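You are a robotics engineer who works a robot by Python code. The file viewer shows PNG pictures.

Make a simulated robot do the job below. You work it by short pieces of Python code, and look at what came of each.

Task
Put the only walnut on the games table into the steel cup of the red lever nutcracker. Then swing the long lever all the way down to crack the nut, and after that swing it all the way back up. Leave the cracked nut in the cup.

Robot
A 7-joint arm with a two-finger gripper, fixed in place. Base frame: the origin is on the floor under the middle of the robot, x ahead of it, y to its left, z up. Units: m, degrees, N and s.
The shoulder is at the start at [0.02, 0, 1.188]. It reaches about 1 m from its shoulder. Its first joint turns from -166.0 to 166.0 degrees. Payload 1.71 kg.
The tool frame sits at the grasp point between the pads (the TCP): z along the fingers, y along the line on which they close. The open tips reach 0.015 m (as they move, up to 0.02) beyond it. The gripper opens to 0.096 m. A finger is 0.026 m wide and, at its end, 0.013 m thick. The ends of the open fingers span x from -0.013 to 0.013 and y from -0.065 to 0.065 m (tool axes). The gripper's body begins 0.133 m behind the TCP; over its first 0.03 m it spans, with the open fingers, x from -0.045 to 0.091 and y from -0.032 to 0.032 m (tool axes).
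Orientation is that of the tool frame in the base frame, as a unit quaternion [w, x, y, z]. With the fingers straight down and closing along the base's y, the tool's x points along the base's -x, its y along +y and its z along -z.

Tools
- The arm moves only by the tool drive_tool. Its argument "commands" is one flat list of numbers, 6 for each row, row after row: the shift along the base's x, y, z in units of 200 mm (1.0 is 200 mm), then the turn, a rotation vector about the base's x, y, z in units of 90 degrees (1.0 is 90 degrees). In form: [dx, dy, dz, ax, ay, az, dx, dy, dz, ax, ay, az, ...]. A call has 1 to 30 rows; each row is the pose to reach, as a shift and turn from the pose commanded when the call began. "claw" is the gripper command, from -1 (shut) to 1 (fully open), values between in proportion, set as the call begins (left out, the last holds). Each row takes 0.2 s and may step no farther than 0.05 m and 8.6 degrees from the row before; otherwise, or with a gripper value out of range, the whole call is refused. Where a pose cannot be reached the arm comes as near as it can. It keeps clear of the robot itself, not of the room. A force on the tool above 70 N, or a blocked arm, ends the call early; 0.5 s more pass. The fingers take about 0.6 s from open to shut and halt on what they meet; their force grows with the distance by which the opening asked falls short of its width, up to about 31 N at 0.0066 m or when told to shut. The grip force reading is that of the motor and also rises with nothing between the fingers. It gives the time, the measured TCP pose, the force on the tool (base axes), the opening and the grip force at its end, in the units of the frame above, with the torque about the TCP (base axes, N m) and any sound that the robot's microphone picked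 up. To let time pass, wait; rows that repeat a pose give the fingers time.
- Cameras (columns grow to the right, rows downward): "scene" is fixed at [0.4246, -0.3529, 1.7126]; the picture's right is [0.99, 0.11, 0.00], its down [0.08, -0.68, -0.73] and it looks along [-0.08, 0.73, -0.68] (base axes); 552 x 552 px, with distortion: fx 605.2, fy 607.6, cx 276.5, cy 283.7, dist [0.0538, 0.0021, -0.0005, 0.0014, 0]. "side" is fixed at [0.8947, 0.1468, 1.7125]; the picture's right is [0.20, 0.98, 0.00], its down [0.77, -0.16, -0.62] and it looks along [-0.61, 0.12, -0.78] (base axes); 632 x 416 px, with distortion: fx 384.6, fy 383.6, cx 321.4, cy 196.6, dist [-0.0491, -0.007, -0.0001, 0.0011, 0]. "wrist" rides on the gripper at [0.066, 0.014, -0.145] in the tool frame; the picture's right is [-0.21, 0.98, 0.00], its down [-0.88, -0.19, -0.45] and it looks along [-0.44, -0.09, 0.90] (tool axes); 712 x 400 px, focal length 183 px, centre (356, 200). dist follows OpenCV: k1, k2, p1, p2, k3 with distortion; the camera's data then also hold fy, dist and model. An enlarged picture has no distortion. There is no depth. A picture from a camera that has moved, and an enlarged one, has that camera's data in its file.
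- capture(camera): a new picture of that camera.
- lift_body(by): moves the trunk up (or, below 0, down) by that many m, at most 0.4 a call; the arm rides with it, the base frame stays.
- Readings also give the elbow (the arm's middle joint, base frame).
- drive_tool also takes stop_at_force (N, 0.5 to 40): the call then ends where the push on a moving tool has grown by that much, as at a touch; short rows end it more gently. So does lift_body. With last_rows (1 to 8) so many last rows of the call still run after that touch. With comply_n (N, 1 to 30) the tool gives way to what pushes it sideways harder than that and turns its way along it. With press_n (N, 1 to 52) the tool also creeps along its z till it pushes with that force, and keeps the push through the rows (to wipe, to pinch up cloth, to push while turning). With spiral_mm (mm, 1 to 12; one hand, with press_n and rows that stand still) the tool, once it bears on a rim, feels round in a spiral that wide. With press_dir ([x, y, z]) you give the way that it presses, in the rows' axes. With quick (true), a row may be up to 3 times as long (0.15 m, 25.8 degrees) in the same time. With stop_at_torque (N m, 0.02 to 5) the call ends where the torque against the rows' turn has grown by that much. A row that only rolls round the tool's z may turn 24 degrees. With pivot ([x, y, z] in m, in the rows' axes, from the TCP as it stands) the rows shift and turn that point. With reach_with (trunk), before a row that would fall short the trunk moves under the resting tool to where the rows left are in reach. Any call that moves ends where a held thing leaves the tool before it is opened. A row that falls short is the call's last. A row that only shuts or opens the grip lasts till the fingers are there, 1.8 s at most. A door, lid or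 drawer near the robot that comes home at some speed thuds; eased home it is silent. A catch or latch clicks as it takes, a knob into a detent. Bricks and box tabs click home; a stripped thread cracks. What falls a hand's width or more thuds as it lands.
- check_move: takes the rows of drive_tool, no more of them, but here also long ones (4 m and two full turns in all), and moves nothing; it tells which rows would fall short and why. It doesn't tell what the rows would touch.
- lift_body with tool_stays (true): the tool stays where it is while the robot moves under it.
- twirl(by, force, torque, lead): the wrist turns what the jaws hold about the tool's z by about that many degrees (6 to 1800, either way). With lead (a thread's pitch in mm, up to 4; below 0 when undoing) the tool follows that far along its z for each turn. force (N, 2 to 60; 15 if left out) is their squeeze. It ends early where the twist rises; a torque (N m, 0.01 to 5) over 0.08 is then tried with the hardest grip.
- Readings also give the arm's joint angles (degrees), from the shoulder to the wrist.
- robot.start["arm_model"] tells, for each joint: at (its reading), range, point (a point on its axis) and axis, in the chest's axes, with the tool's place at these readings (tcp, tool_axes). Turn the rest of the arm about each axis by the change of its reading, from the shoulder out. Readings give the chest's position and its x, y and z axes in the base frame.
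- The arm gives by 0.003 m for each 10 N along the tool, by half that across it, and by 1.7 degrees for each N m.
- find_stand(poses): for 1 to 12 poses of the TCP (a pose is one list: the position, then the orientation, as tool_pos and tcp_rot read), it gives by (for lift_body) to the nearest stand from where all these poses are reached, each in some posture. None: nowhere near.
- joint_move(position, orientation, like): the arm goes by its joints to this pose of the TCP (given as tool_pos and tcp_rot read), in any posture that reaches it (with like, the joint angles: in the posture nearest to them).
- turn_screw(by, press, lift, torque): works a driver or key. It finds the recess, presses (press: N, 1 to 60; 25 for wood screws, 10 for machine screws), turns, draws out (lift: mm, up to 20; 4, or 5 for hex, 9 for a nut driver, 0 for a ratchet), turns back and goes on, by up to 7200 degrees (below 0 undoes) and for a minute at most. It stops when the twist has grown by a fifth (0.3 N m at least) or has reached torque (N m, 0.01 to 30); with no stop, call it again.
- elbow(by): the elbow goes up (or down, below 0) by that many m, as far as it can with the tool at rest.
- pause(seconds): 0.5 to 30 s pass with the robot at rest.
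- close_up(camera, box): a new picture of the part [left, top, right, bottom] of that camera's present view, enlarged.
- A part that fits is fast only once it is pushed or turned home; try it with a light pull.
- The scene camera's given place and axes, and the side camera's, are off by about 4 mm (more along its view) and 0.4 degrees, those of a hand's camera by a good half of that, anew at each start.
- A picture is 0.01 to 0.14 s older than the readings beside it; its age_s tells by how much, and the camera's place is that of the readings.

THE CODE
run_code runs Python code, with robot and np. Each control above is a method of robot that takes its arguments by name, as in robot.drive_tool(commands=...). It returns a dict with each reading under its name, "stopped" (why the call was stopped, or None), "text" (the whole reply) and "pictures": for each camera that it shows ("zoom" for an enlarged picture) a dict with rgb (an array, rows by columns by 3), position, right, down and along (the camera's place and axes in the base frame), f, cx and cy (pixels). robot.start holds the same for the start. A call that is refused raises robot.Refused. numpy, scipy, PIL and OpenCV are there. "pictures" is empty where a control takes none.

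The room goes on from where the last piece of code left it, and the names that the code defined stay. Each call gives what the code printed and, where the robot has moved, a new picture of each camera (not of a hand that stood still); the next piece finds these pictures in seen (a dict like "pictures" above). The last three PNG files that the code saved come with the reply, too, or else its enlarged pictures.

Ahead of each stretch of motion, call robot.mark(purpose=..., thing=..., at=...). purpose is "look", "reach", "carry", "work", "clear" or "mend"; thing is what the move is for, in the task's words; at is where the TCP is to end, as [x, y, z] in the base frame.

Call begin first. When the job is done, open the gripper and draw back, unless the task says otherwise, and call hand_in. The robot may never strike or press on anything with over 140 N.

Request:
begin()

```text
The code runs in /workdir/runs/start0.
clock: 0.0
tool_pos: [0.1371, 0.5179, 1.2836]
tcp_rot: [-0.001, -0.001, 1.0, 0.0]
wrist_force: [-0.1, -0.2, 1.0]
moment: [0.01, -0.01, 0.0]
grip_width: 0.0958
finger_force: 0.0
joint angles: [-76.7, 21.9, 4.6, 75.4, -2.6, 82.6, 81.3]
elbow: [0.0573, 0.1809, 1.5445]
trunk travel left (down, up): [-0.267, 0.118]
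chest position: [0.0195, 0.0012, 1.1872]
chest axes: [[0.9999, 0.0002, -0.0165], [-0.0002, 1.0, -0.0001], [0.0165, 0.0001, 0.9999]]
at 0 s; pictures: scene, wrist, side
```

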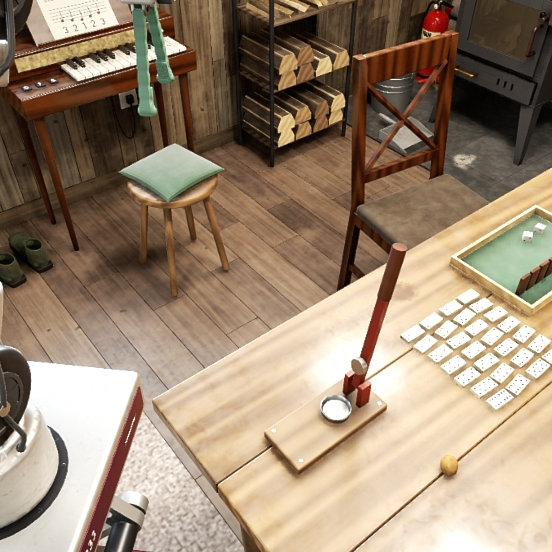

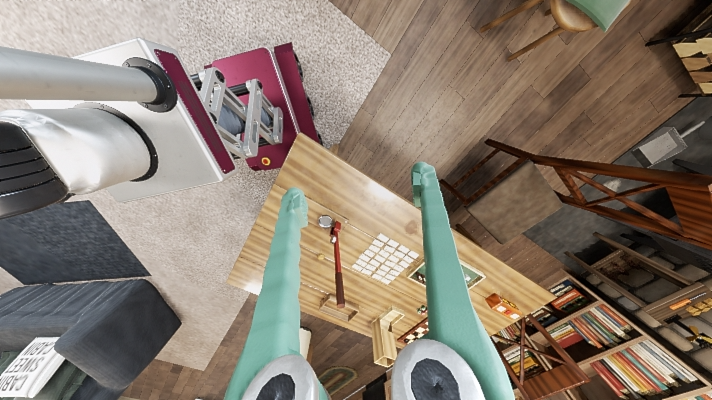

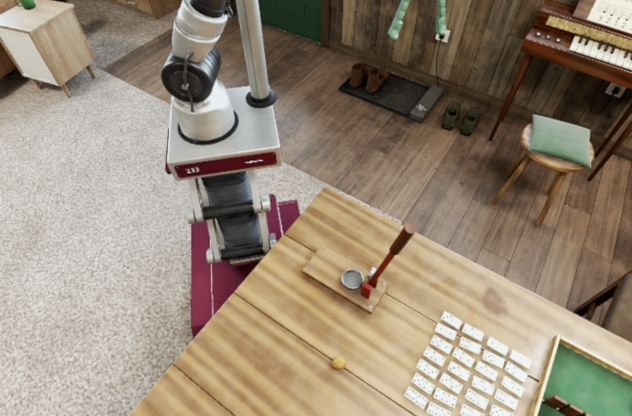

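```python
from PIL import Image
import json
print({k:v for k,v in robot.start.items() if k not in('pictures','text')})
for c,p in robot.start['pictures'].items():
    print(c,{k:v for k,v in p.items() if k!='rgb'})
Z={}
def zoom(name,cam,box):
    r=robot.close_up(camera=cam,box=box)
    p=r['pictures']['zoom']; Z[name]=p
    Image.fromarray(p['rgb']).save(name+'.png')
    print(name,p['rgb'].shape,{k:v for k,v in p.items() if k!='rgb'})
    return p
zoom('s1','scene',[250,230,500,480]);
zoom('d1','side',[290,210,450,380]);
```

```text
{'stopped': None, 'clock': 0.0, 'tool_pos': [0.1371, 0.5179, 1.2836], 'tcp_rot': [-0.001, -0.001, 1.0, 0.0], 'wrist_force': [-0.1, -0.2, 1.0], 'moment': [0.01, -0.01, 0.0], 'grip_width': 0.0958, 'finger_force': 0.0, 'joint angles': [-76.7, 21.9, 4.6, 75.4, -2.6, 82.6, 81.3], 'elbow': [0.0573, 0.1809, 1.5445], 'trunk travel left (down, up)': [-0.267, 0.118], 'chest position': [0.0195, 0.0012, 1.1872], 'chest axes': [[0.9999, 0.0002, -0.0165], [-0.0002, 1.0, -0.0001], [0.0165, 0.0001, 0.9999]], 'arm_model': {'at': [-76.71, 21.88, 4.64, 75.37, -2.61, 82.56, 81.29], 'range': [[-164.0, 164.0], [-84.0, 118.0], [-147.0, 147.0], [2.0, 147.0], [-164.0, 164.0], [-115.0, 115.0], [-172.0, 172.0]], 'point': [[0.0032, -0.0001, -0.1689], [0.0004, -0.0001, 0.0005], [0.0089, 0.0437, 0.1127], [0.0342, 0.1812, 0.3603], [0.052, 0.2917, 0.3854], [0.0871, 0.5167, 0.3573], [0.0894, 0.5169, 0.2873]], 'axis': [[0.0165, 0.0001, -0.9999], [-0.9731, 0.2299, -0.016], [0.0704, 0.3626, 0.9293], [-0.9877, 0.156, 0.0139], [0.1532, 0.9806, -0.1223], [-0.9881, 0.1505, -0.0313], [0.032, 0.0024, -0.9995]], 'slides': [False, False, False, False, False, False, False], 'tcp': [0.0954, 0.5173, 0.1004], 'tool_axes': [[-0.9995, -0.001, -0.032], [-0.0011, 1.0, 0.0024], [0.032, 0.0024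, -0.9995]]}}
scene {'position': array([ 0.4246, -0.3529,  1.7126]), 'right': array([0.9937, 0.1122, 0.    ]), 'down': array([ 0.0766, -0.6782, -0.7309]), 'along': array([-0.082 ,  0.7263, -0.6825]), 'f': 605.2, 'cx': 276.5, 'cy': 283.7, 'fy': 607.6, 'dist': array([ 0.0538,  0.0021, -0.0005,  0.0014,  0.    ]), 'model': 'radial', 'age_s': 0.029}
wrist {'position': array([0.0726, 0.5331, 1.4283]), 'right': array([0.2045, 0.9789, 0.0018]), 'down': array([ 0.8771, -0.184 ,  0.4437]), 'along': array([ 0.4347, -0.0891, -0.8962]), 'f': 182.9, 'cx': 356.0, 'cy': 200.0, 'age_s': 0.034}
side {'position': array([0.8947, 0.1468, 1.7125]), 'right': array([0.1981, 0.9802, 0.    ]), 'down': array([ 0.7691, -0.1554, -0.62  ]), 'along': array([-0.6077,  0.1228, -0.7846]), 'f': 384.6, 'cx': 321.4, 'cy': 196.6, 'fy': 383.6, 'dist': array([-0.0491, -0.007 , -0.0001,  0.0011,  0.    ]), 'model': 'radial', 'age_s': 0.015}
s1 (552, 552, 3) {'position': array([ 0.4246, -0.3529,  1.7126]), 'right': array([0.9937, 0.1122, 0.    ]), 'down': array([ 0.0766, -0.6782, -0.7309]), 'along': array([-0.082 ,  0.7263, -0.6825]), 'f': 1347.0, 'cx': 59.0, 'cy': 119.0, 'age_s': 0.029}
d1 (415, 632, 3) {'position': array([0.8947, 0.1468, 1.7125]), 'right': array([0.1981, 0.9802, 0.    ]), 'down': array([ 0.7691, -0.1554, -0.62  ]), 'along': array([-0.6077,  0.1228, -0.7846]), 'f': 918.2, 'cx': 197.9, 'cy': -32.1, 'age_s': 0.015}
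at 0 s; pictures: s1.png, d1.png
```

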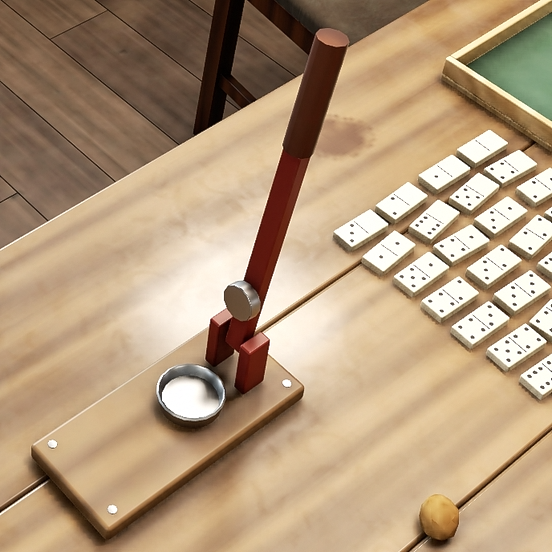

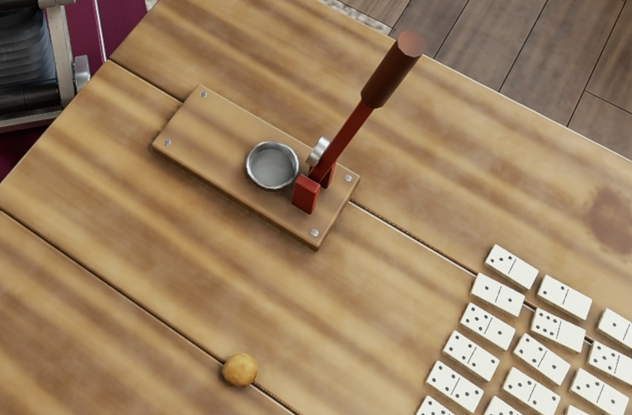

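```python
zoom('s2','scene',[305,340,400,435]);
zoom('d2','side',[325,250,415,320]);
zoom('s3','scene',[350,230,442,322]);
```

```text
s2 (552, 552, 3) {'position': array([ 0.4246, -0.3529,  1.7126]), 'right': array([0.9937, 0.1122, 0.    ]), 'down': array([ 0.0766, -0.6782, -0.7309]), 'along': array([-0.082 ,  0.7263, -0.6825]), 'f': 3527.4, 'cx': -165.2, 'cy': -324.8, 'age_s': 0.029}
d2 (415, 632, 3) {'position': array([0.8947, 0.1468, 1.7125]), 'right': array([0.1981, 0.9802, 0.    ]), 'down': array([ 0.7691, -0.1554, -0.62  ]), 'along': array([-0.6077,  0.1228, -0.7846]), 'f': 2241.7, 'cx': 30.8, 'cy': -312.3, 'age_s': 0.015}
s3 (552, 552, 3) {'position': array([ 0.4246, -0.3529,  1.7126]), 'right': array([0.9937, 0.1122, 0.    ]), 'down': array([ 0.0766, -0.6782, -0.7309]), 'along': array([-0.082 ,  0.7263, -0.6825]), 'f': 3649.4, 'cx': -441.8, 'cy': 321.9, 'age_s': 0.029}
at 0 s; pictures: s2.png, d2.png, s3.png
```

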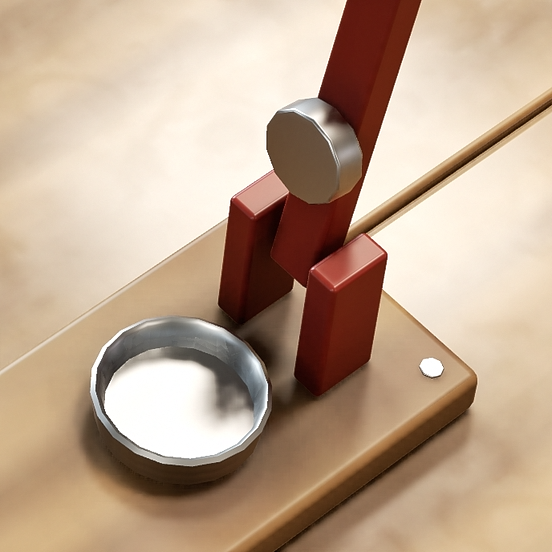

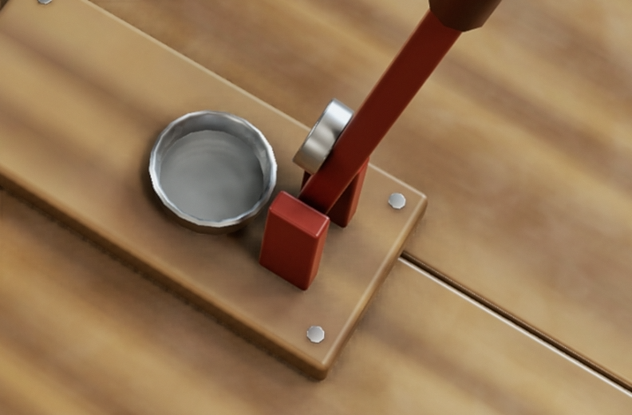

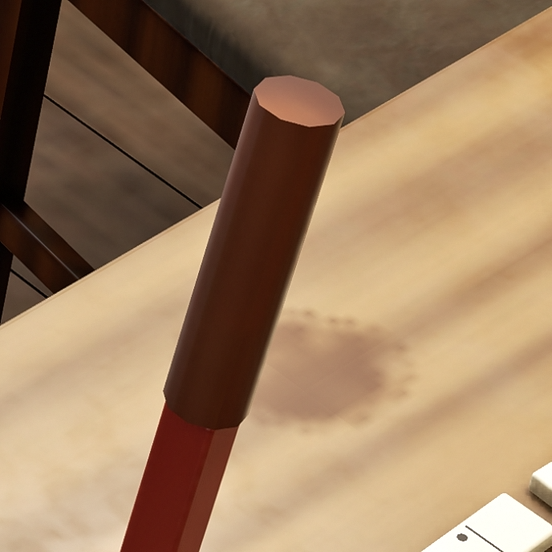

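```python
zoom('s4','scene',[403,418,495,510]);
zoom('d3','side',[290,330,395,400]);
zoom('d4','side',[345,215,450,285]);
```

```text
s4 (552, 552, 3) {'position': array([ 0.4246, -0.3529,  1.7126]), 'right': array([0.9937, 0.1122, 0.    ]), 'down': array([ 0.0766, -0.6782, -0.7309]), 'along': array([-0.082 ,  0.7263, -0.6825]), 'f': 3672.2, 'cx': -759.4, 'cy': -803.2, 'age_s': 0.029}
d3 (415, 632, 3) {'position': array([0.8947, 0.1468, 1.7125]), 'right': array([0.1981, 0.9802, 0.    ]), 'down': array([ 0.7691, -0.1554, -0.62  ]), 'along': array([-0.6077,  0.1228, -0.7846]), 'f': 2190.8, 'cx': 194.5, 'cy': -766.7, 'age_s': 0.015}
d4 (415, 632, 3) {'position': array([0.8947, 0.1468, 1.7125]), 'right': array([0.1981, 0.9802, 0.    ]), 'down': array([ 0.7691, -0.1554, -0.62  ]), 'along': array([-0.6077,  0.1228, -0.7846]), 'f': 2253.3, 'cx': -132.7, 'cy': -108.3, 'age_s': 0.015}
at 0 s; pictures: s4.png, d3.png, d4.png
```

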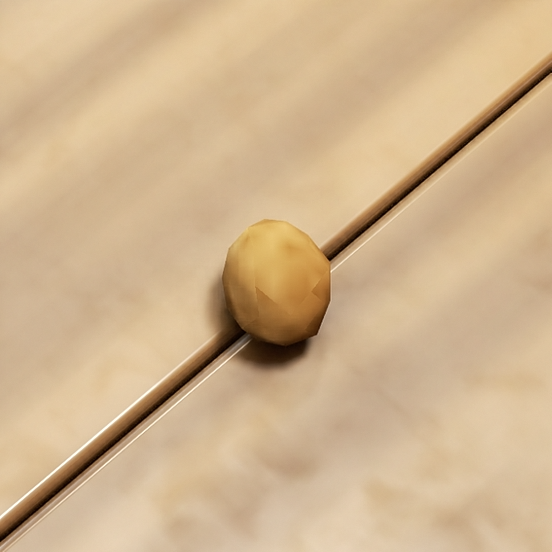

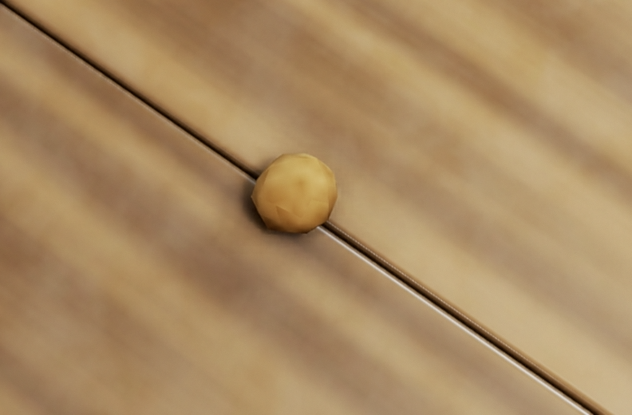

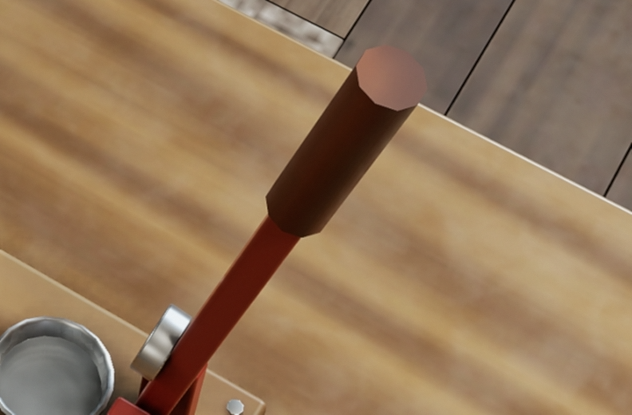

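```python
def ray(p,u,v):
    d=p['along']+p['right']*(u-p['cx'])/p['f']+p['down']*(v-p['cy'])/p.get('fy',p['f'])
    return np.array(p['position']),d/np.linalg.norm(d)
def tri(*obs):
    A=np.zeros((3,3));b=np.zeros(3);R=[]
    for n,u,v in obs:
        o,d=ray(Z[n] if isinstance(n,str) else n,u,v);M=np.eye(3)-np.outer(d,d);A+=M;b+=M@o;R.append((o,M))
    x=np.linalg.solve(A,b)
    return x,[round(float(np.linalg.norm(M@(x-o))),4) for o,M in R]
def onz(n,u,v,z):
    o,d=ray(Z[n] if isinstance(n,str) else n,u,v);return o+d*(z-o[2])/d[2]
def proj(p,x):
    p=Z[p] if isinstance(p,str) else p
    d=np.array(x)-p['position'];z=d@p['along']
    return np.array([p['cx']+p['f']*(d@p['right'])/z,p['cy']+p.get('fy',p['f'])*(d@p['down'])/z])
np.set_printoptions(precision=4,suppress=True)
F={
'nut':[('s4',276,283),('d3',294,193)],
'cuprim':[('s2',181,393),('d2',213,169)],
'tip':[('s3',298,101),('d4',392,78)],
'screwNear':[('s2',431,368),('d2',316,334)],
'screwA':[('s1',52,444),('d1',204.5,94)],
'screwB':[('s1',112,509.5),('d1',168,142.5)],
'postNearTop':[('s2',348,261),('d2',300,214)],
'ram':[('s2',303,156),('d2',314,131)],
'hbase':[('s3',205,400),('d4',297,207)],
'pn1':[('s2',311,268),('d2',283,192)],
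'pn2':[('s2',333,291),('d2',270,209)],
'pn3':[('s2',386,253),('d2',316,238)],
'pn4':[('s2',364,233),('d2',329,220)],
'pnb2':[('s2',318,396),('d2',259,263)],
'pnb3':[('s2',369,360),('d2',304,290)],
}
P={}
for k,o in F.items():
    P[k],e=tri(*o);print(k,P[k],e)
```

```text
nut [0.6586 0.2365 0.7616] [0.0005, 0.0005]
cuprim [0.4601 0.3194 0.7789] [0.0009, 0.0009]
tip [0.5339 0.3921 1.1092] [0.0015, 0.0015]
screwNear [0.5405 0.346  0.7684] [0.0008, 0.0008]
screwA [0.3495 0.2653 0.7668] [0.0008, 0.0008]
screwB [0.4033 0.2117 0.766 ] [0.0008, 0.0008]
postNearTop [0.5085 0.3425 0.824 ] [0.0011, 0.0011]
ram [0.4909 0.3497 0.8641] [0.0013, 0.0013]
hbase [0.5216 0.3795 1.012 ] [0.0016, 0.0016]
pn1 [0.4971 0.3382 0.8241] [0.0013, 0.0013]
pn2 [0.5039 0.3304 0.824 ] [0.0009, 0.0009]
pn3 [0.5204 0.3462 0.8246] [0.0014, 0.0014]
pn4 [0.5135 0.3539 0.8241] [0.0012, 0.0012]
pnb2 [0.5042 0.3299 0.7697] [0.0008, 0.0008]
pnb3 [0.5204 0.3461 0.7695] [0.0007, 0.0007]
at 0 s; pictures: none, as the robot has not moved
```

```python
zoom('s5','scene',[90,0,220,130]);
zoom('d5','side',[130,0,470,224]);
zoom('w1','wrist',[200,130,560,400]);
```

```text
s5 (552, 552, 3) {'position': array([ 0.4246, -0.3529,  1.7126]), 'right': array([0.9937, 0.1122, 0.    ]), 'down': array([ 0.0766, -0.6782, -0.7309]), 'along': array([-0.082 ,  0.7263, -0.6825]), 'f': 2585.7, 'cx': 791.2, 'cy': 1192.6, 'age_s': 0.029}
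d5 (415, 632, 3) {'position': array([0.8947, 0.1468, 1.7125]), 'right': array([0.1981, 0.9802, 0.    ]), 'down': array([ 0.7691, -0.1554, -0.62  ]), 'along': array([-0.6077,  0.1228, -0.7846]), 'f': 690.8, 'cx': 357.1, 'cy': 364.7, 'age_s': 0.015}
w1 (400, 712, 3) {'position': array([0.0726, 0.5331, 1.4283]), 'right': array([0.2045, 0.9789, 0.0018]), 'down': array([ 0.8771, -0.184 ,  0.4437]), 'along': array([ 0.4347, -0.0891, -0.8962]), 'f': 271.0, 'cx': 320.4, 'cy': 103.7, 'age_s': 0.034}
at 0 s; pictures: s5.png, d5.png, w1.png
```

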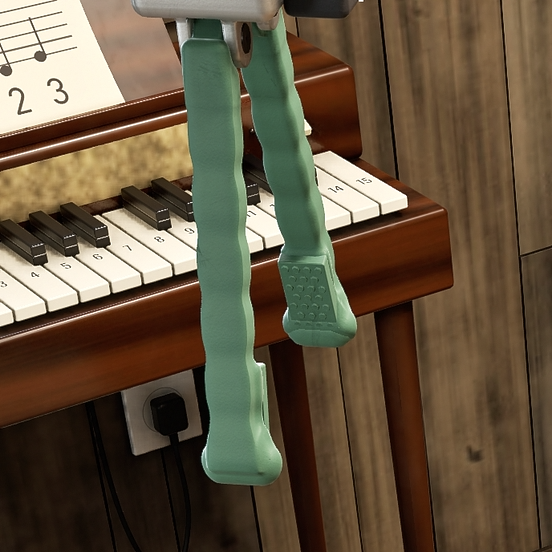

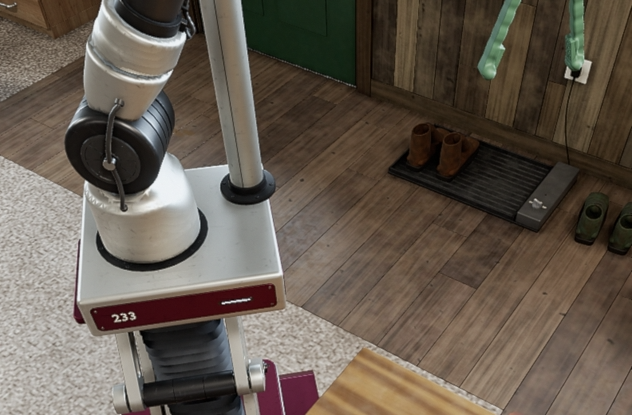

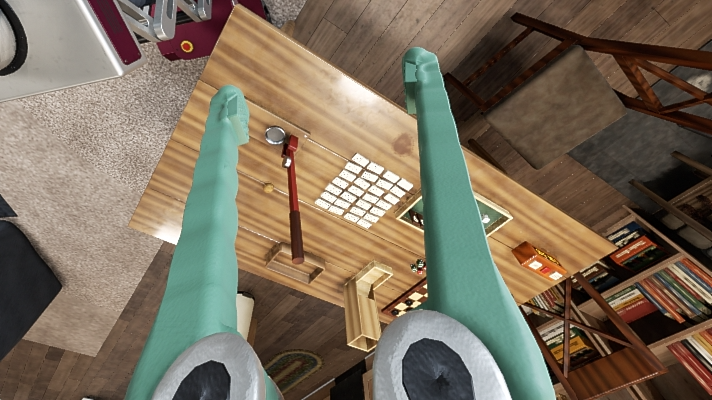

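```python
print(tri(('s5',242,472),('d5',487,74)))
print(tri(('s5',320,335),('d5',574,65)))
for k in ['nut','cuprim','tip','hbase','ram','postNearTop']:
    print(k,proj('w1',P[k]))
zoom('w2','wrist',[300,200,360,270]);
for k in ['nut','cuprim','tip','hbase','ram','postNearTop','screwNear','screwA','screwB']:
    print(k,proj('w2',P[k]))
print(onz('d5',248,187,1.02),onz('d5',283,274,1.018),onz('d5',79,304,1.018),onz('d5',152,233,1.018))
zoom('s6','scene',[255,385,347,477]);
zoom('d6','side',[295,240,365,300]);
```

```text
(array([0.1376, 0.4627, 1.2718]), [0.0026, 0.0026])
(array([0.1372, 0.5761, 1.2709]), [0.0024, 0.0024])
nut [267.4432 187.8169]
cuprim [274.2332 135.7817]
tip [296.3485 260.6222]
hbase [292.8029 214.2281]
ram [283.8017 161.5551]
postNearTop [284.6928 157.7808]
w2 (400, 712, 3) {'position': array([0.0726, 0.5331, 1.4283]), 'right': array([0.2045, 0.9789, 0.0018]), 'down': array([ 0.8771, -0.184 ,  0.4437]), 'along': array([ 0.4347, -0.0891, -0.8962]), 'f': 1045.2, 'cx': 504.6, 'cy': 0.0, 'age_s': 0.034}
nut [300.3548 324.4242]
cuprim [326.5427 123.7336]
tip [411.8374 605.2219]
hbase [398.1629 426.2877]
ram [363.4467 223.1369]
postNearTop [366.8833 208.5801]
screwNear [390.4134 195.8422]
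screwA [211.5576  -1.9107]
screwB [165.866   75.4724]
[-0.0323  0.1556  1.02  ] [0.1738 0.1844 1.018 ] [ 0.1765 -0.0988  1.018 ] [0.0473 0.0024 1.018 ]
s6 (552, 552, 3) {'position': array([ 0.4246, -0.3529,  1.7126]), 'right': array([0.9937, 0.1122, 0.    ]), 'down': array([ 0.0766, -0.6782, -0.7309]), 'along': array([-0.082 ,  0.7263, -0.6825]), 'f': 3639.7, 'cx': 129.2, 'cy': -602.9, 'age_s': 0.029}
d6 (415, 632, 3) {'position': array([0.8947, 0.1468, 1.7125]), 'right': array([0.1981, 0.9802, 0.    ]), 'down': array([ 0.7691, -0.1554, -0.62  ]), 'along': array([-0.6077,  0.1228, -0.7846]), 'f': 2636.3, 'cx': 257.0, 'cy': -298.5, 'age_s': 0.015}
at 0 s; pictures: w2.png, s6.png, d6.png
```

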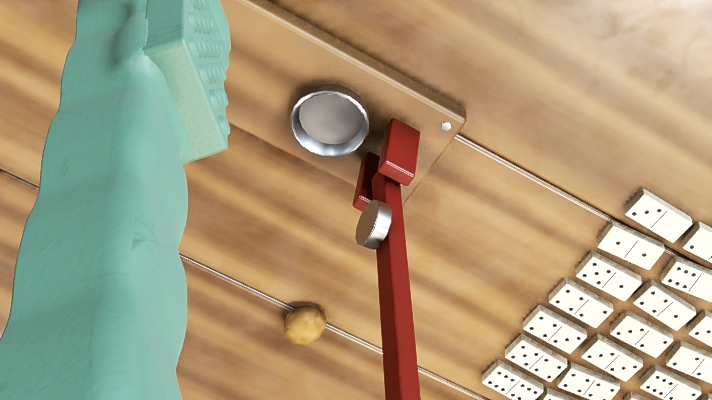

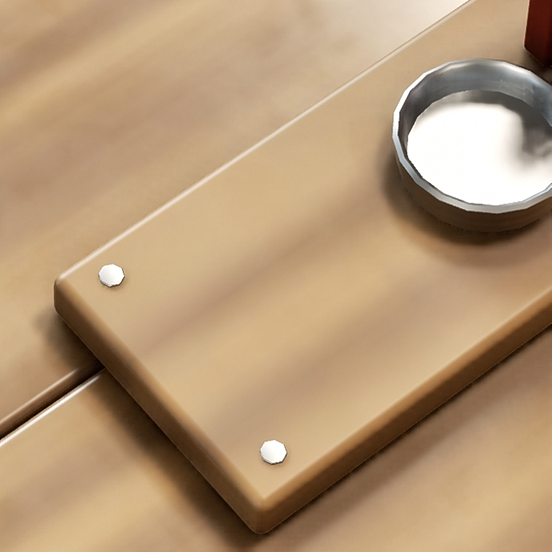

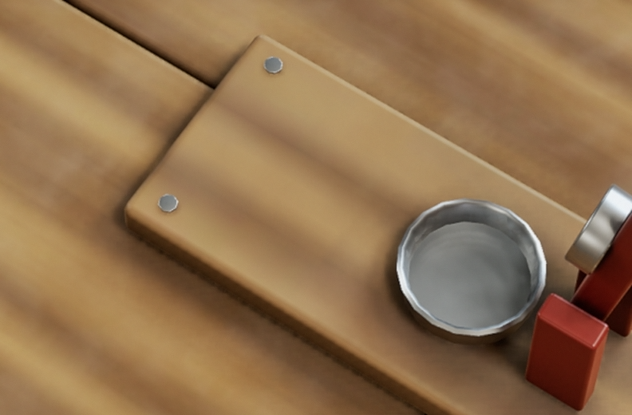

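```python
from scipy.optimize import least_squares
from scipy.spatial.transform import Rotation as Rot, Slerp
P['screwA'],e=tri(('s6',111,275),('d6',273,64.5));print(P['screwA'],e)
P['screwB'],e=tri(('s6',273,452),('d6',168,203));print(P['screwB'],e)
print('board bottom corner',tri(('s6',258,534),('d6',127,223)))
print('far screw',tri(('w2',446.5,126),('d2',397,200)))
# table: stain
print('stain',tri(('s3',325,368),('d1',612,222)))
# nut silhouettes
sil={'s4':[(266,219),(287,222),(308,236),(330,262),(331,298),(318,333),(284,346),(258,341),(243,330),(227,303),(222,275),(228,249),(249,226)],
'd3':[(300,153),(318,157),(333,172),(337,192),(331,214),(318,228),(298,234),(270,229),(258,212),(251,196),(257,178),(270,163),(284,154)],
'w2':[(305,305),(318,309),(326,321),(322,335),(305,344),(290,340),(284,327),(288,312)]}
def res(x):
    c=x[:3];a,b=x[3:5];th,ph=x[5:7]
    ax=np.array([np.cos(th)*np.cos(ph),np.sin(th)*np.cos(ph),np.sin(ph)])
    S=np.eye(3)/b+np.outer(ax,ax)*(1/a-1/b)
    r=[]
    for i,(n,pts) in enumerate(sil.items()):
        for u,v in pts:
            o,d=ray(Z[n],u+x[7+2*i],v+x[8+2*i]);o2=S@(o-c);d2=S@d;d2/=np.linalg.norm(d2)
            r.append((np.linalg.norm(o2-d2*(o2@d2))-1)*16)
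    return np.r_[r,x[7:]*0.02]
s=least_squares(res,np.r_[P['nut'],0.019,0.016,1.5,0,np.zeros(6)],x_scale=np.r_[[.001]*5,.1,.1,[1]*6]);print(s.x,np.degrees(s.x[5:7]),np.std(s.fun))
zr=0.779
print('cup outer',np.linalg.norm(onz('s2',90,390,zr)-onz('s2',272,396,zr)),'inner',np.linalg.norm(onz('s2',97,390,zr)-onz('s2',265,396,zr)))
print('cup floor',tri(('s2',179,408),('d2',211,180),('w2',331,120)))
print('cup rim',tri(('s2',181,393),('d2',213,169),('w2',330,123.5)))
print('handle dia',93/3649.4*((P['tip']-Z['s3']['position'])@Z['s3']['along']))
```

```text
[0.3502 0.2642 0.7682] [0.0013, 0.0013]
[0.4037 0.2105 0.7677] [0.0011, 0.0011]
board bottom corner (array([0.401 , 0.1936, 0.7512]), [0.0008, 0.0008])
far screw (array([0.4873, 0.4013, 0.7664]), [0.0019, 0.0019])
stain (array([0.5967, 0.6571, 0.7731]), [0.0028, 0.0028])
[  0.6551   0.236    0.7672   0.0178   0.0154   1.5904   0.2014  -8.6763
  -8.5227  -3.3562 -14.0302  -7.351    1.8171] [91.1232 11.5406] 0.31094127453614345
cup outer 0.05783189083369403 inner 0.053377933871500964
cup floor (array([0.4612, 0.3198, 0.7706]), [0.0019, 0.0018, 0.0017])
cup rim (array([0.4603, 0.3205, 0.7779]), [0.0008, 0.0015, 0.0014])
handle dia 0.024054383043569404
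at 0 s; pictures: none, as the robot has not moved
```

```python
yawN=np.degrees(np.arctan2(*(P['screwNear']-P['screwB'])[[1,0]]));print(yawN, np.degrees(np.arctan2(0.4013-0.2642,0.4873-0.3502)))
yawN=44.8
U=np.array([np.cos(np.radians(yawN)),np.sin(np.radians(yawN)),0]);N=np.array([-U[1],U[0],0]);ZZ=np.array([0,0,1.])
R0=Rot.from_matrix(np.diag([-1.,1,-1]))
def ori(yaw,phi=0):  # phi>0: fingers point away along the yaw direction
    return Rot.from_euler('z',yaw,degrees=True)*Rot.from_euler('y',-phi,degrees=True)*R0
def q2R(q): return Rot.from_quat([q[1],q[2],q[3],q[0]])
def R2q(R): q=R.as_quat();return [float(q[3]),float(q[0]),float(q[1]),float(q[2])]
print(ori(yawN,10).as_matrix())
cur={'p':np.array(robot.start['tool_pos']),'R':q2R(robot.start['tcp_rot'])}
def rows(poses):
    out=[];pp,pR=cur['p'],cur['R'];ms=ma=0
    for p,R in poses:
        out+=list((np.array(p)-cur['p'])/0.2)+list((R*cur['R'].inv()).as_rotvec(degrees=True)/90)
        ms=max(ms,np.linalg.norm(p-pp));ma=max(ma,np.degrees((R*pR.inv()).magnitude()));pp,pR=p,R
    print('rows',len(poses),'max step',round(ms,4),round(ma,2))
    return [float(x) for x in out]
def ease(t): return 0.5-0.5*np.cos(np.pi*t)
def bez(pts,R1,n,Ra=None,rot_end=1.0):
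    pts=np.array(pts,float);T=np.linspace(0,1,400)
    from math import comb
    k=len(pts)-1
    C=sum(comb(k,i)*((1-T)**(k-i)*T**i)[:,None]*pts[i] for i in range(k+1))
    L=np.r_[0,np.cumsum(np.linalg.norm(np.diff(C,axis=0),axis=1))];L/=L[-1]
    sl=Slerp([0,1],Rot.concatenate([cur['R'] if Ra is None else Ra,R1]))
    return [(np.array([np.interp(ease(i/n),L,C[:,j]) for j in range(3)]),sl(ease(min(1,i/n/rot_end)))) for i in range(1,n+1)]
last={}
def go(poses,**kw):
    r=robot.drive_tool(commands=rows(poses),**kw);print(r['text']);last['r']=r
    if r['stopped'] is None: cur['p'],cur['R']=np.array(poses[-1][0]),poses[-1][1]
    else: cur['p'],cur['R']=np.array(r['tool_pos']),q2R(r['tcp_rot'])
    return r
H=np.array([0.4957,0.3555,0.812])
def lev(th,r): return H+r*(-np.cos(np.radians(th))*U+np.sin(np.radians(th))*ZZ)
def clear(poses):
    Lp=np.array([lev(100,r) for r in np.linspace(0,.305,40)]);o=[]
    for p,R in poses:
        A=np.array([p+R.apply([0,0,z]) for z in np.linspace(0.02,-0.3,33)]+[p+R.apply([0.066,0.014,-0.145])])
        o.append(np.min(np.linalg.norm(A[:,None]-Lp[None],axis=2)))
    return np.array(o)
pre=np.array([0.6586,0.237,0.85])
path1=bez([cur['p'],[0.36,0.29,1.28],[0.6586,0.19,1.17],pre],ori(90),24,rot_end=0.9)
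print(clear(path1))
print(robot.check_move(commands=rows(path1))['text'])
test=[path1[8],path1[15],path1[-1],(np.array([0.6586,0.237,0.773]),ori(90)),(np.array([0.6586,0.237,0.85]),ori(90)),(np.array([0.45,0.31,0.85]),ori(yawN,10)),(np.array([0.46,0.32,0.80]),ori(yawN,10)),(np.array([0.44,0.30,1.14]),ori(yawN,0)),(lev(100,.35),ori(yawN,0))]+[(lev(t,.27),ori(yawN,0)) for t in (100,80,60,40,20,0,-8)]
print(robot.check_move(commands=rows(test))['text'])
```

```text
44.71277517954636 45.0
[[-0.6988 -0.7046  0.1232]
 [-0.6939  0.7096  0.1224]
 [-0.1736 -0.     -0.9848]]
[0.4392 0.4302 0.4155 0.3952 0.37   0.3402 0.3068 0.2707 0.2336 0.1976
 0.166  0.144  0.1371 0.146  0.1609 0.1759 0.1877 0.1957 0.2001 0.2015
 0.2012 0.2002 0.1992 0.1989]
rows 24 max step 0.055 6.52
every row is in reach
rows 16 max step 0.3611 46.24
every row is in reach
at 0 s; pictures: scene, wrist, side
```

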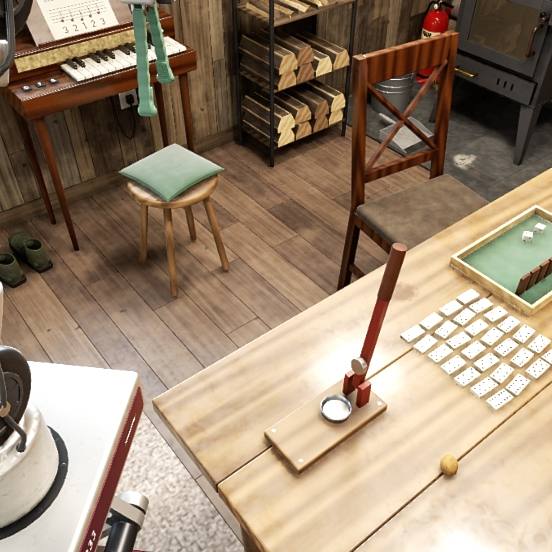

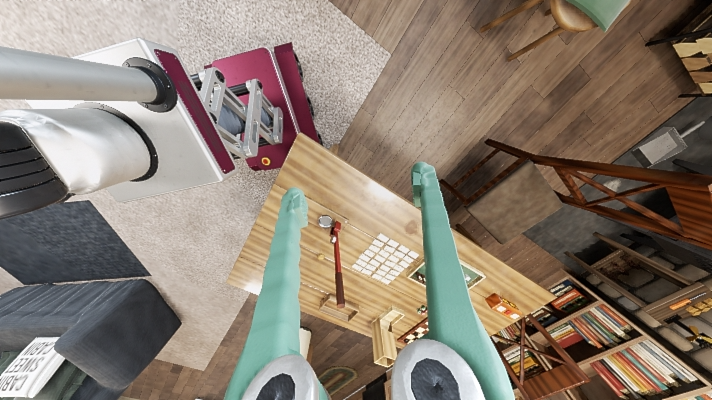

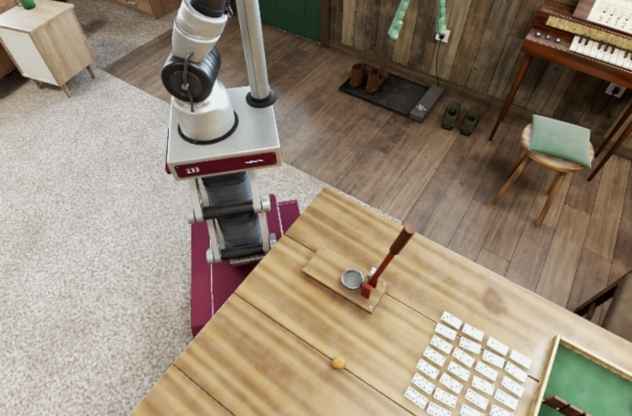

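```python
pre=np.array([0.6586,0.237,0.825])
path1=bez([cur['p'],[0.36,0.29,1.28],[0.6586,0.20,1.17],pre],ori(90),29,rot_end=0.9)
print(clear(path1).min())
robot.mark(purpose='reach',thing='walnut',at=[0.6586,0.237,0.773])
go(path1,claw=0.3);
```

```text
0.1331759062832232
rows 29 max step 0.0466 5.4
clock: 7.0
tool_pos: [0.6584, 0.2352, 0.8253]
tcp_rot: [-0.002, -0.707, 0.708, 0.003]
wrist_force: [-0.4, 0.0, 0.2]
moment: [0.01, 0.03, 0.02]
grip_width: 0.0619
finger_force: 0.0
joint angles: [-17.6, 69.6, 6.3, 63.2, -8.2, 47.0, -64.4]
elbow: [0.3911, 0.1224, 1.2929]
joints allow a turn about the tool's z of: [270.0, -120.0]
trunk travel left (down, up): [-0.267, 0.118]
chest position: [0.0193, 0.0007, 1.1886]
chest axes: [[0.9999, 0.0002, -0.0167], [-0.0002, 1.0, -0.0001], [0.0167, 0.0001, 0.9999]]
at 7 s; pictures: scene, wrist, side
```

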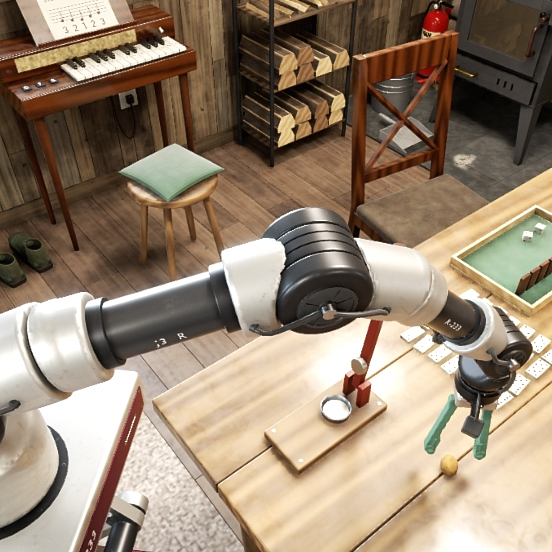

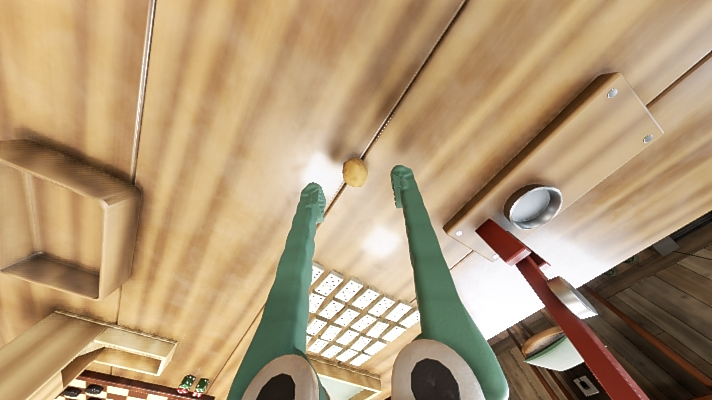

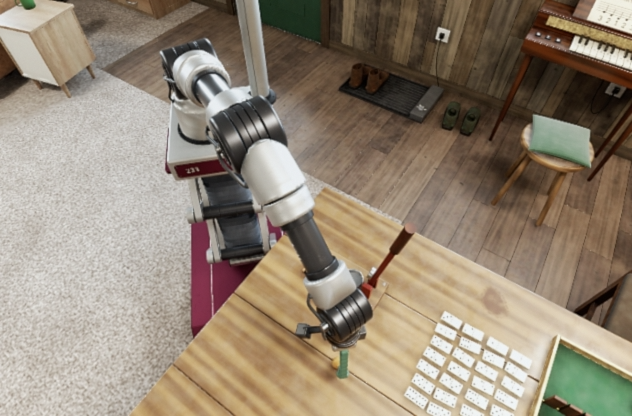

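```python
zoom('w3','wrist',[290,150,425,230]);
zoom('w4','wrist',[435,60,675,330]);
zoom('s7','scene',[405,395,500,490]);
print(proj('w3',P['nut']),proj('s7',P['nut']))
for k in ['cuprim','screwNear','screwA','screwB']: print(k,proj('w4',P[k]))
```

```text
w3 (400, 712, 3) {'position': array([0.6461, 0.1703, 0.9702]), 'right': array([-0.9782,  0.2078,  0.0073]), 'down': array([0.1892, 0.8757, 0.4442]), 'along': array([ 0.0859,  0.4359, -0.8958]), 'f': 914.5, 'cx': 348.5, 'cy': 250.0, 'age_s': 0.04}
w4 (400, 712, 3) {'position': array([0.6461, 0.1703, 0.9702]), 'right': array([-0.9782,  0.2078,  0.0073]), 'down': array([0.1892, 0.8757, 0.4442]), 'along': array([ 0.0859,  0.4359, -0.8958]), 'f': 271.0, 'cx': 184.6, 'cy': 207.4, 'age_s': 0.04}
s7 (552, 552, 3) {'position': array([ 0.4246, -0.3529,  1.7126]), 'right': array([0.9937, 0.1122, 0.    ]), 'down': array([ 0.0766, -0.6782, -0.7309]), 'along': array([-0.082 ,  0.7263, -0.6825]), 'f': 3557.9, 'cx': -748.2, 'cy': -645.6, 'age_s': 0.036}
[348.4334 113.5852] [256.2336 408.0583]
cuprim [444.7386 220.2574]
screwNear [335.5638 255.6935]
screwA [608.7589 119.768 ]
screwB [555.8     54.3311]
at 7 s; pictures: w3.png, w4.png, s7.png
```

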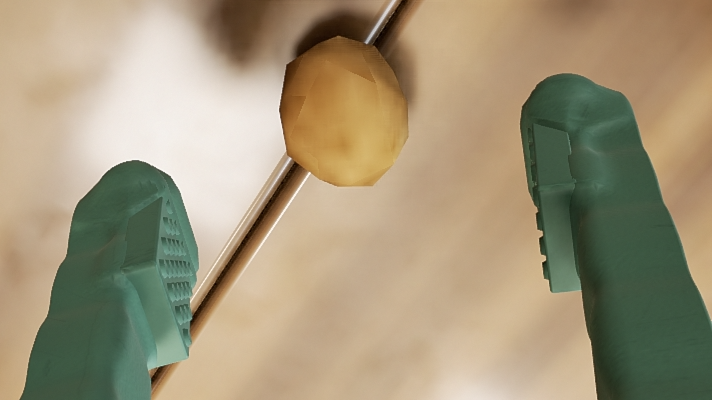

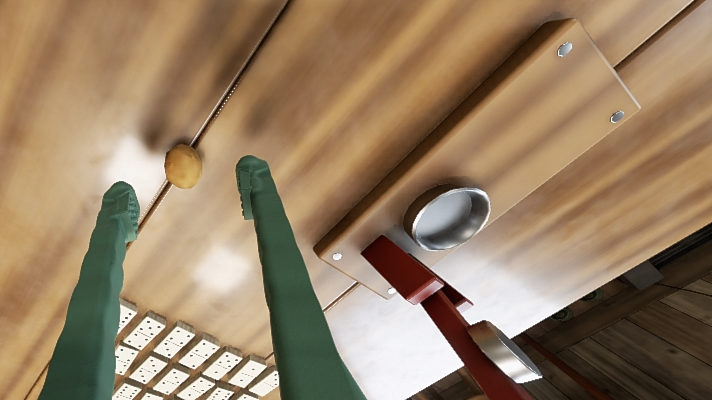

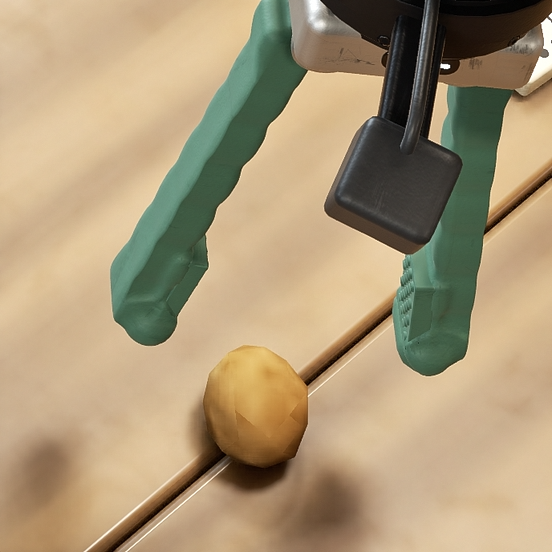

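```python
r=last['r'];tp=np.array(r['tool_pos']);tR=q2R(r['tcp_rot'])
def intool(x): return tR.inv().apply(x-tp)
for o in [(('w3',534,124),('s7',179,317)),(('w3',537,185),('s7',208,268)),(('w3',163,198),('s7',408,342)),(('w3',157,262),('s7',415,288))]:
    x,e=tri(*o);print(intool(x),e)
def ontoolx(n,u,v,X):
    o,d=ray(Z[n],u,v);o=intool(o);d=tR.inv().apply(d);return o+d*(X-o[0])/d[0]
for X in (0.008,0.011):
  for uv in [(534,124),(537,185),(163,198),(157,262),(560,73),(135,160)]: print(X,uv,ontoolx('w3',*uv,X))
print('nut',tri(('w3',343,111),('w2',305,324.5)),tri(('w3',343,111),('w2',305,324.5),('s4',276,283),('d3',294,193)))
print('cup',tri(('w4',451,219),('w2',330,123.5)),tri(('w4',451,219),('w2',330,123.5),('s2',181,393),('d2',213,169)))
print('screwN',tri(('w4',337,256.5),('s2',431,368),('d2',316,334)))
print('screwA',tri(('w4',617,117),('s6',111,275),('d6',273,64.5)))
print('screwB',tri(('w4',564.5,50),('s6',273,452),('d6',168,203)))
# groove height from two planes
def plane(n,a,b):
    o,d1=ray(Z[n],*a);_,d2=ray(Z[n],*b);m=np.cross(d1,d2);m/=np.linalg.norm(m);return m,m@o
pl={'s':plane('s4',(0,535),(552,68)),'d':plane('d3',(0,0),(600,413)),'w':plane('w3',(155,385),(405,0)),'w2':plane('w2',(0,171),(478,398))}
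for a,b in [('s','d'),('s','w2'),('w','w2'),('d','w2')]:
    print(a,b,np.linalg.solve(np.array([pl[a][0],pl[b][0],U]),[pl[a][1],pl[b][1],U@P['nut']]))
print('nut width',128/914.5*((P['nut']-Z['w3']['position'])@Z['w3']['along']))
```

```text
[0.0095 0.0338 0.0034] [0.0001, 0.0001]
[ 0.0087  0.0299 -0.0207] [0.0004, 0.0004]
[ 0.0093 -0.0312  0.0042] [0.0008, 0.0008]
[ 0.0107 -0.0262 -0.025 ] [0.0008, 0.0008]
0.008 (534, 124) [0.008  0.0343 0.0076]
0.008 (537, 185) [ 0.008   0.0301 -0.0182]
0.008 (163, 198) [ 0.008  -0.033   0.0074]
0.008 (157, 262) [ 0.008  -0.0288 -0.0197]
0.008 (560, 73) [0.008  0.0441 0.0331]
0.008 (135, 160) [ 0.008  -0.0438  0.0325]
0.011 (534, 124) [ 0.011   0.0332 -0.0005]
0.011 (537, 185) [ 0.011   0.0292 -0.0249]
0.011 (163, 198) [ 0.011  -0.0305 -0.0007]
0.011 (157, 262) [ 0.011  -0.0266 -0.0263]
0.011 (560, 73) [0.011  0.0425 0.0237]
0.011 (135, 160) [ 0.011  -0.0408  0.0231]
nut (array([0.661 , 0.2379, 0.7582]), [0.0016, 0.0016]) (array([0.6595, 0.2375, 0.7598]), [0.0014, 0.0025, 0.0009, 0.0015])
cup (array([0.458 , 0.3205, 0.7804]), [0.0026, 0.0026]) (array([0.4594, 0.3197, 0.7796]), [0.0031, 0.0026, 0.0001, 0.0018])
screwN (array([0.5405, 0.3456, 0.7696]), [0.0006, 0.0006, 0.0011])
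screwA (array([0.3506, 0.2627, 0.7709]), [0.0012, 0.0013, 0.002])
screwB (array([0.4041, 0.2092, 0.7707]), [0.0012, 0.0012, 0.002])
s d [0.6625 0.2326 0.7696]
s w2 [0.6588 0.2363 0.7498]
w w2 [0.6596 0.2355 0.7487]
d w2 [0.6591 0.236  0.7494]
nut width 0.030348350753048765
at 7 s; pictures: none, as the robot has not moved
```

```python
def sync():
    cur['p']=np.array(last['r']['tool_pos'])
sync()
g=np.array([0.6594,0.2370,0.7715])
go(bez([cur['p'],g],cur['R'],5));
go([(cur['p'],cur['R'])]*3,claw=2*0.023/0.096-1);
zoom('w5','wrist',[290,150,425,230]);
zoom('s8','scene',[405,405,500,500]);
```

```text
rows 5 max step 0.0166 0
clock: 8.3
tool_pos: [0.6581, 0.237, 0.7719]
tcp_rot: [-0.002, -0.707, 0.708, 0.003]
wrist_force: [0.4, 0.6, -0.1]
moment: [0.03, 0.01, -0.03]
grip_width: 0.0619
finger_force: 0.0
joint angles: [-18.0, 76.0, 6.2, 58.9, -8.6, 45.0, -64.3]
elbow: [0.3997, 0.1288, 1.2497]
joints allow a turn about the tool's z of: [270.0, -120.0]
trunk travel left (down, up): [-0.267, 0.118]
chest position: [0.0193, 0.0008, 1.1886]
chest axes: [[0.9999, 0.0002, -0.0167], [-0.0002, 1.0, -0.0001], [0.0167, 0.0001, 0.9999]]
rows 3 max step 0 0
clock: 9.5
tool_pos: [0.6585, 0.237, 0.7723]
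tcp_rot: [0.001, -0.706, 0.708, 0.002]
wrist_force: [0.1, -0.8, -0.6]
mean force: [-0.14, -0.03, -0.09]
moment: [0.03, 0.02, 0.01]
grip_width: 0.0268
finger_force: 11.6
joint angles: [-18.0, 75.7, 6.1, 59.6, -8.7, 44.3, -64.2]
elbow: [0.3988, 0.1265, 1.2501]
joints allow a turn about the tool's z of: [270.0, -120.0]
trunk travel left (down, up): [-0.267, 0.118]
chest position: [0.0192, 0.0007, 1.1886]
chest axes: [[0.9999, 0.0002, -0.0166], [-0.0002, 1.0, 0.0], [0.0166, 0.0, 0.9999]]
w5 (400, 712, 3) {'position': array([0.6439, 0.1708, 0.9179]), 'right': array([-0.9781,  0.208 ,  0.0029]), 'down': array([0.1873, 0.8749, 0.4466]), 'along': array([ 0.0903,  0.4373, -0.8947]), 'f': 914.5, 'cx': 348.5, 'cy': 250.0, 'age_s': 0.042}
s8 (552, 552, 3) {'position': array([ 0.4246, -0.3529,  1.7126]), 'right': array([0.9937, 0.1122, 0.    ]), 'down': array([ 0.0766, -0.6782, -0.7309]), 'along': array([-0.082 ,  0.7263, -0.6825]), 'f': 3557.9, 'cx': -747.7, 'cy': -703.3, 'age_s': 0.037}
at 10 s; pictures: scene, wrist, side, w5.png, s8.png
```

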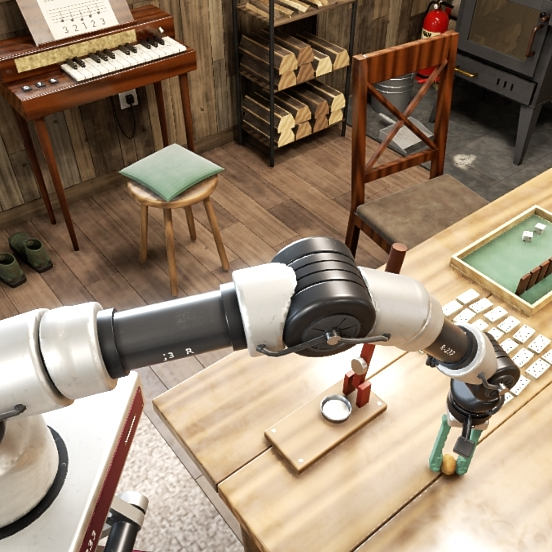

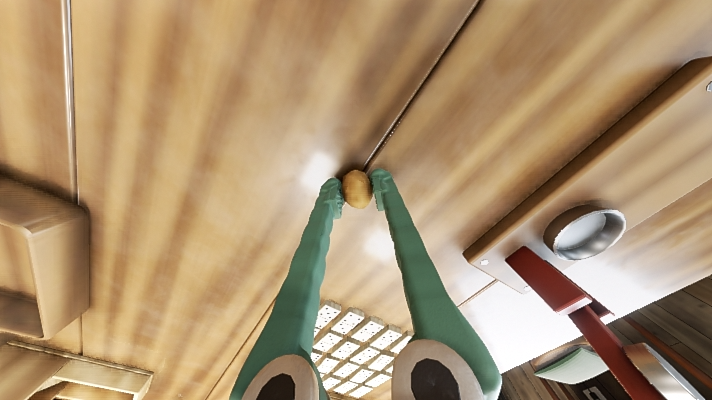

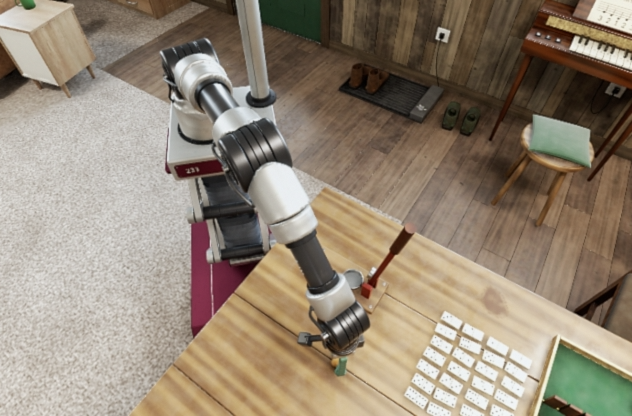

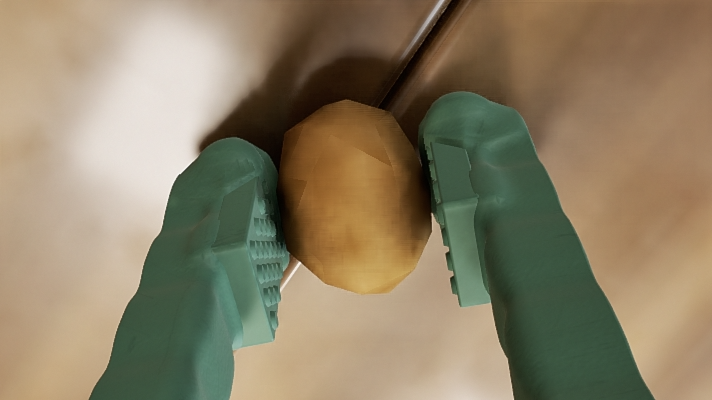

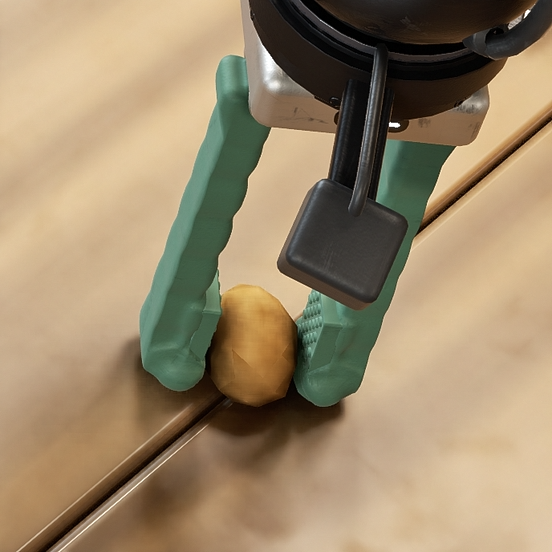

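```python
r=last['r'];tp=np.array(r['tool_pos']);tR=q2R(r['tcp_rot'])
x,e=tri(('w5',355,197),('s8',254,345));print(x,intool(x),e)
print(intool(onz('w5',355,197,0.763)))
cup=np.array([0.4596,0.3199,0.7795])
Rc=ori(yawN,10);zc=Rc.apply([0,0,1])
nut_t=np.array([0,0,0.009])
place=np.array([cup[0],cup[1],0.788])-Rc.apply(nut_t)
above=place-zc*0.028
sync()
path2=bez([cur['p'],cur['p']+[0,0,0.10],cup-0.04*U-0.12*N+[0,0,0.10],above-zc*0.06,above],Rc,15,rot_end=0.85)
print(clear(path2),place,above)
robot.mark(purpose='carry',thing='walnut',at=[float(v) for v in place])
go(path2);
zoom('w6','wrist',[270,130,445,260]);
zoom('s9','scene',[290,340,400,450]);
zoom('d7','side',[310,220,430,320]);
```

```text
[0.6556 0.2328 0.7706] [0.0042 0.0028 0.0017] [0.0002, 0.0002]
[0.0009 0.0024 0.0093]
[0.199  0.199  0.197  0.1904 0.1774 0.1596 0.1393 0.1187 0.0995 0.0834
 0.0711 0.0624 0.0565 0.0544 0.0541] [0.4585 0.3188 0.7969] [0.455  0.3154 0.8244]
rows 15 max step 0.0315 5.68
clock: 12.9
tool_pos: [0.455, 0.3168, 0.8243]
tcp_rot: [0.081, -0.377, 0.922, 0.038]
wrist_force: [0.3, -0.8, 0.5]
moment: [-0.02, 0.01, 0.02]
grip_width: 0.0268
finger_force: 12.1
joint angles: [-36.0, 53.4, 0.3, 110.0, 12.2, 5.9, -20.6]
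elbow: [0.3021, 0.2055, 1.3952]
joints allow a turn about the tool's z of: [250.0, -230.0]
trunk travel left (down, up): [-0.267, 0.118]
chest position: [0.0191, 0.0006, 1.1886]
chest axes: [[0.9999, 0.0001, -0.0166], [-0.0001, 1.0, 0.0001], [0.0166, -0.0001, 0.9999]]
w6 (400, 712, 3) {'position': array([0.3828, 0.2622, 0.9563]), 'right': array([-0.5423,  0.8391,  0.0437]), 'down': array([0.6908, 0.4157, 0.5915]), 'along': array([ 0.4782,  0.3509, -0.8051]), 'f': 562.8, 'cx': 351.4, 'cy': 215.4, 'age_s': 0.036}
s9 (552, 552, 3) {'position': array([ 0.4246, -0.3529,  1.7126]), 'right': array([0.9937, 0.1122, 0.    ]), 'down': array([ 0.0766, -0.6782, -0.7309]), 'along': array([-0.082 ,  0.7263, -0.6825]), 'f': 3047.0, 'cx': -67.5, 'cy': -280.2, 'age_s': 0.032}
d7 (415, 632, 3) {'position': array([0.8947, 0.1468, 1.7125]), 'right': array([0.1981, 0.9802, 0.    ]), 'down': array([ 0.7691, -0.1554, -0.62  ]), 'along': array([-0.6077,  0.1228, -0.7846]), 'f': 1573.6, 'cx': 115.4, 'cy': -95.9, 'age_s': 0.017}
at 13 s; pictures: scene, wrist, side, w6.png, s9.png, d7.png
```

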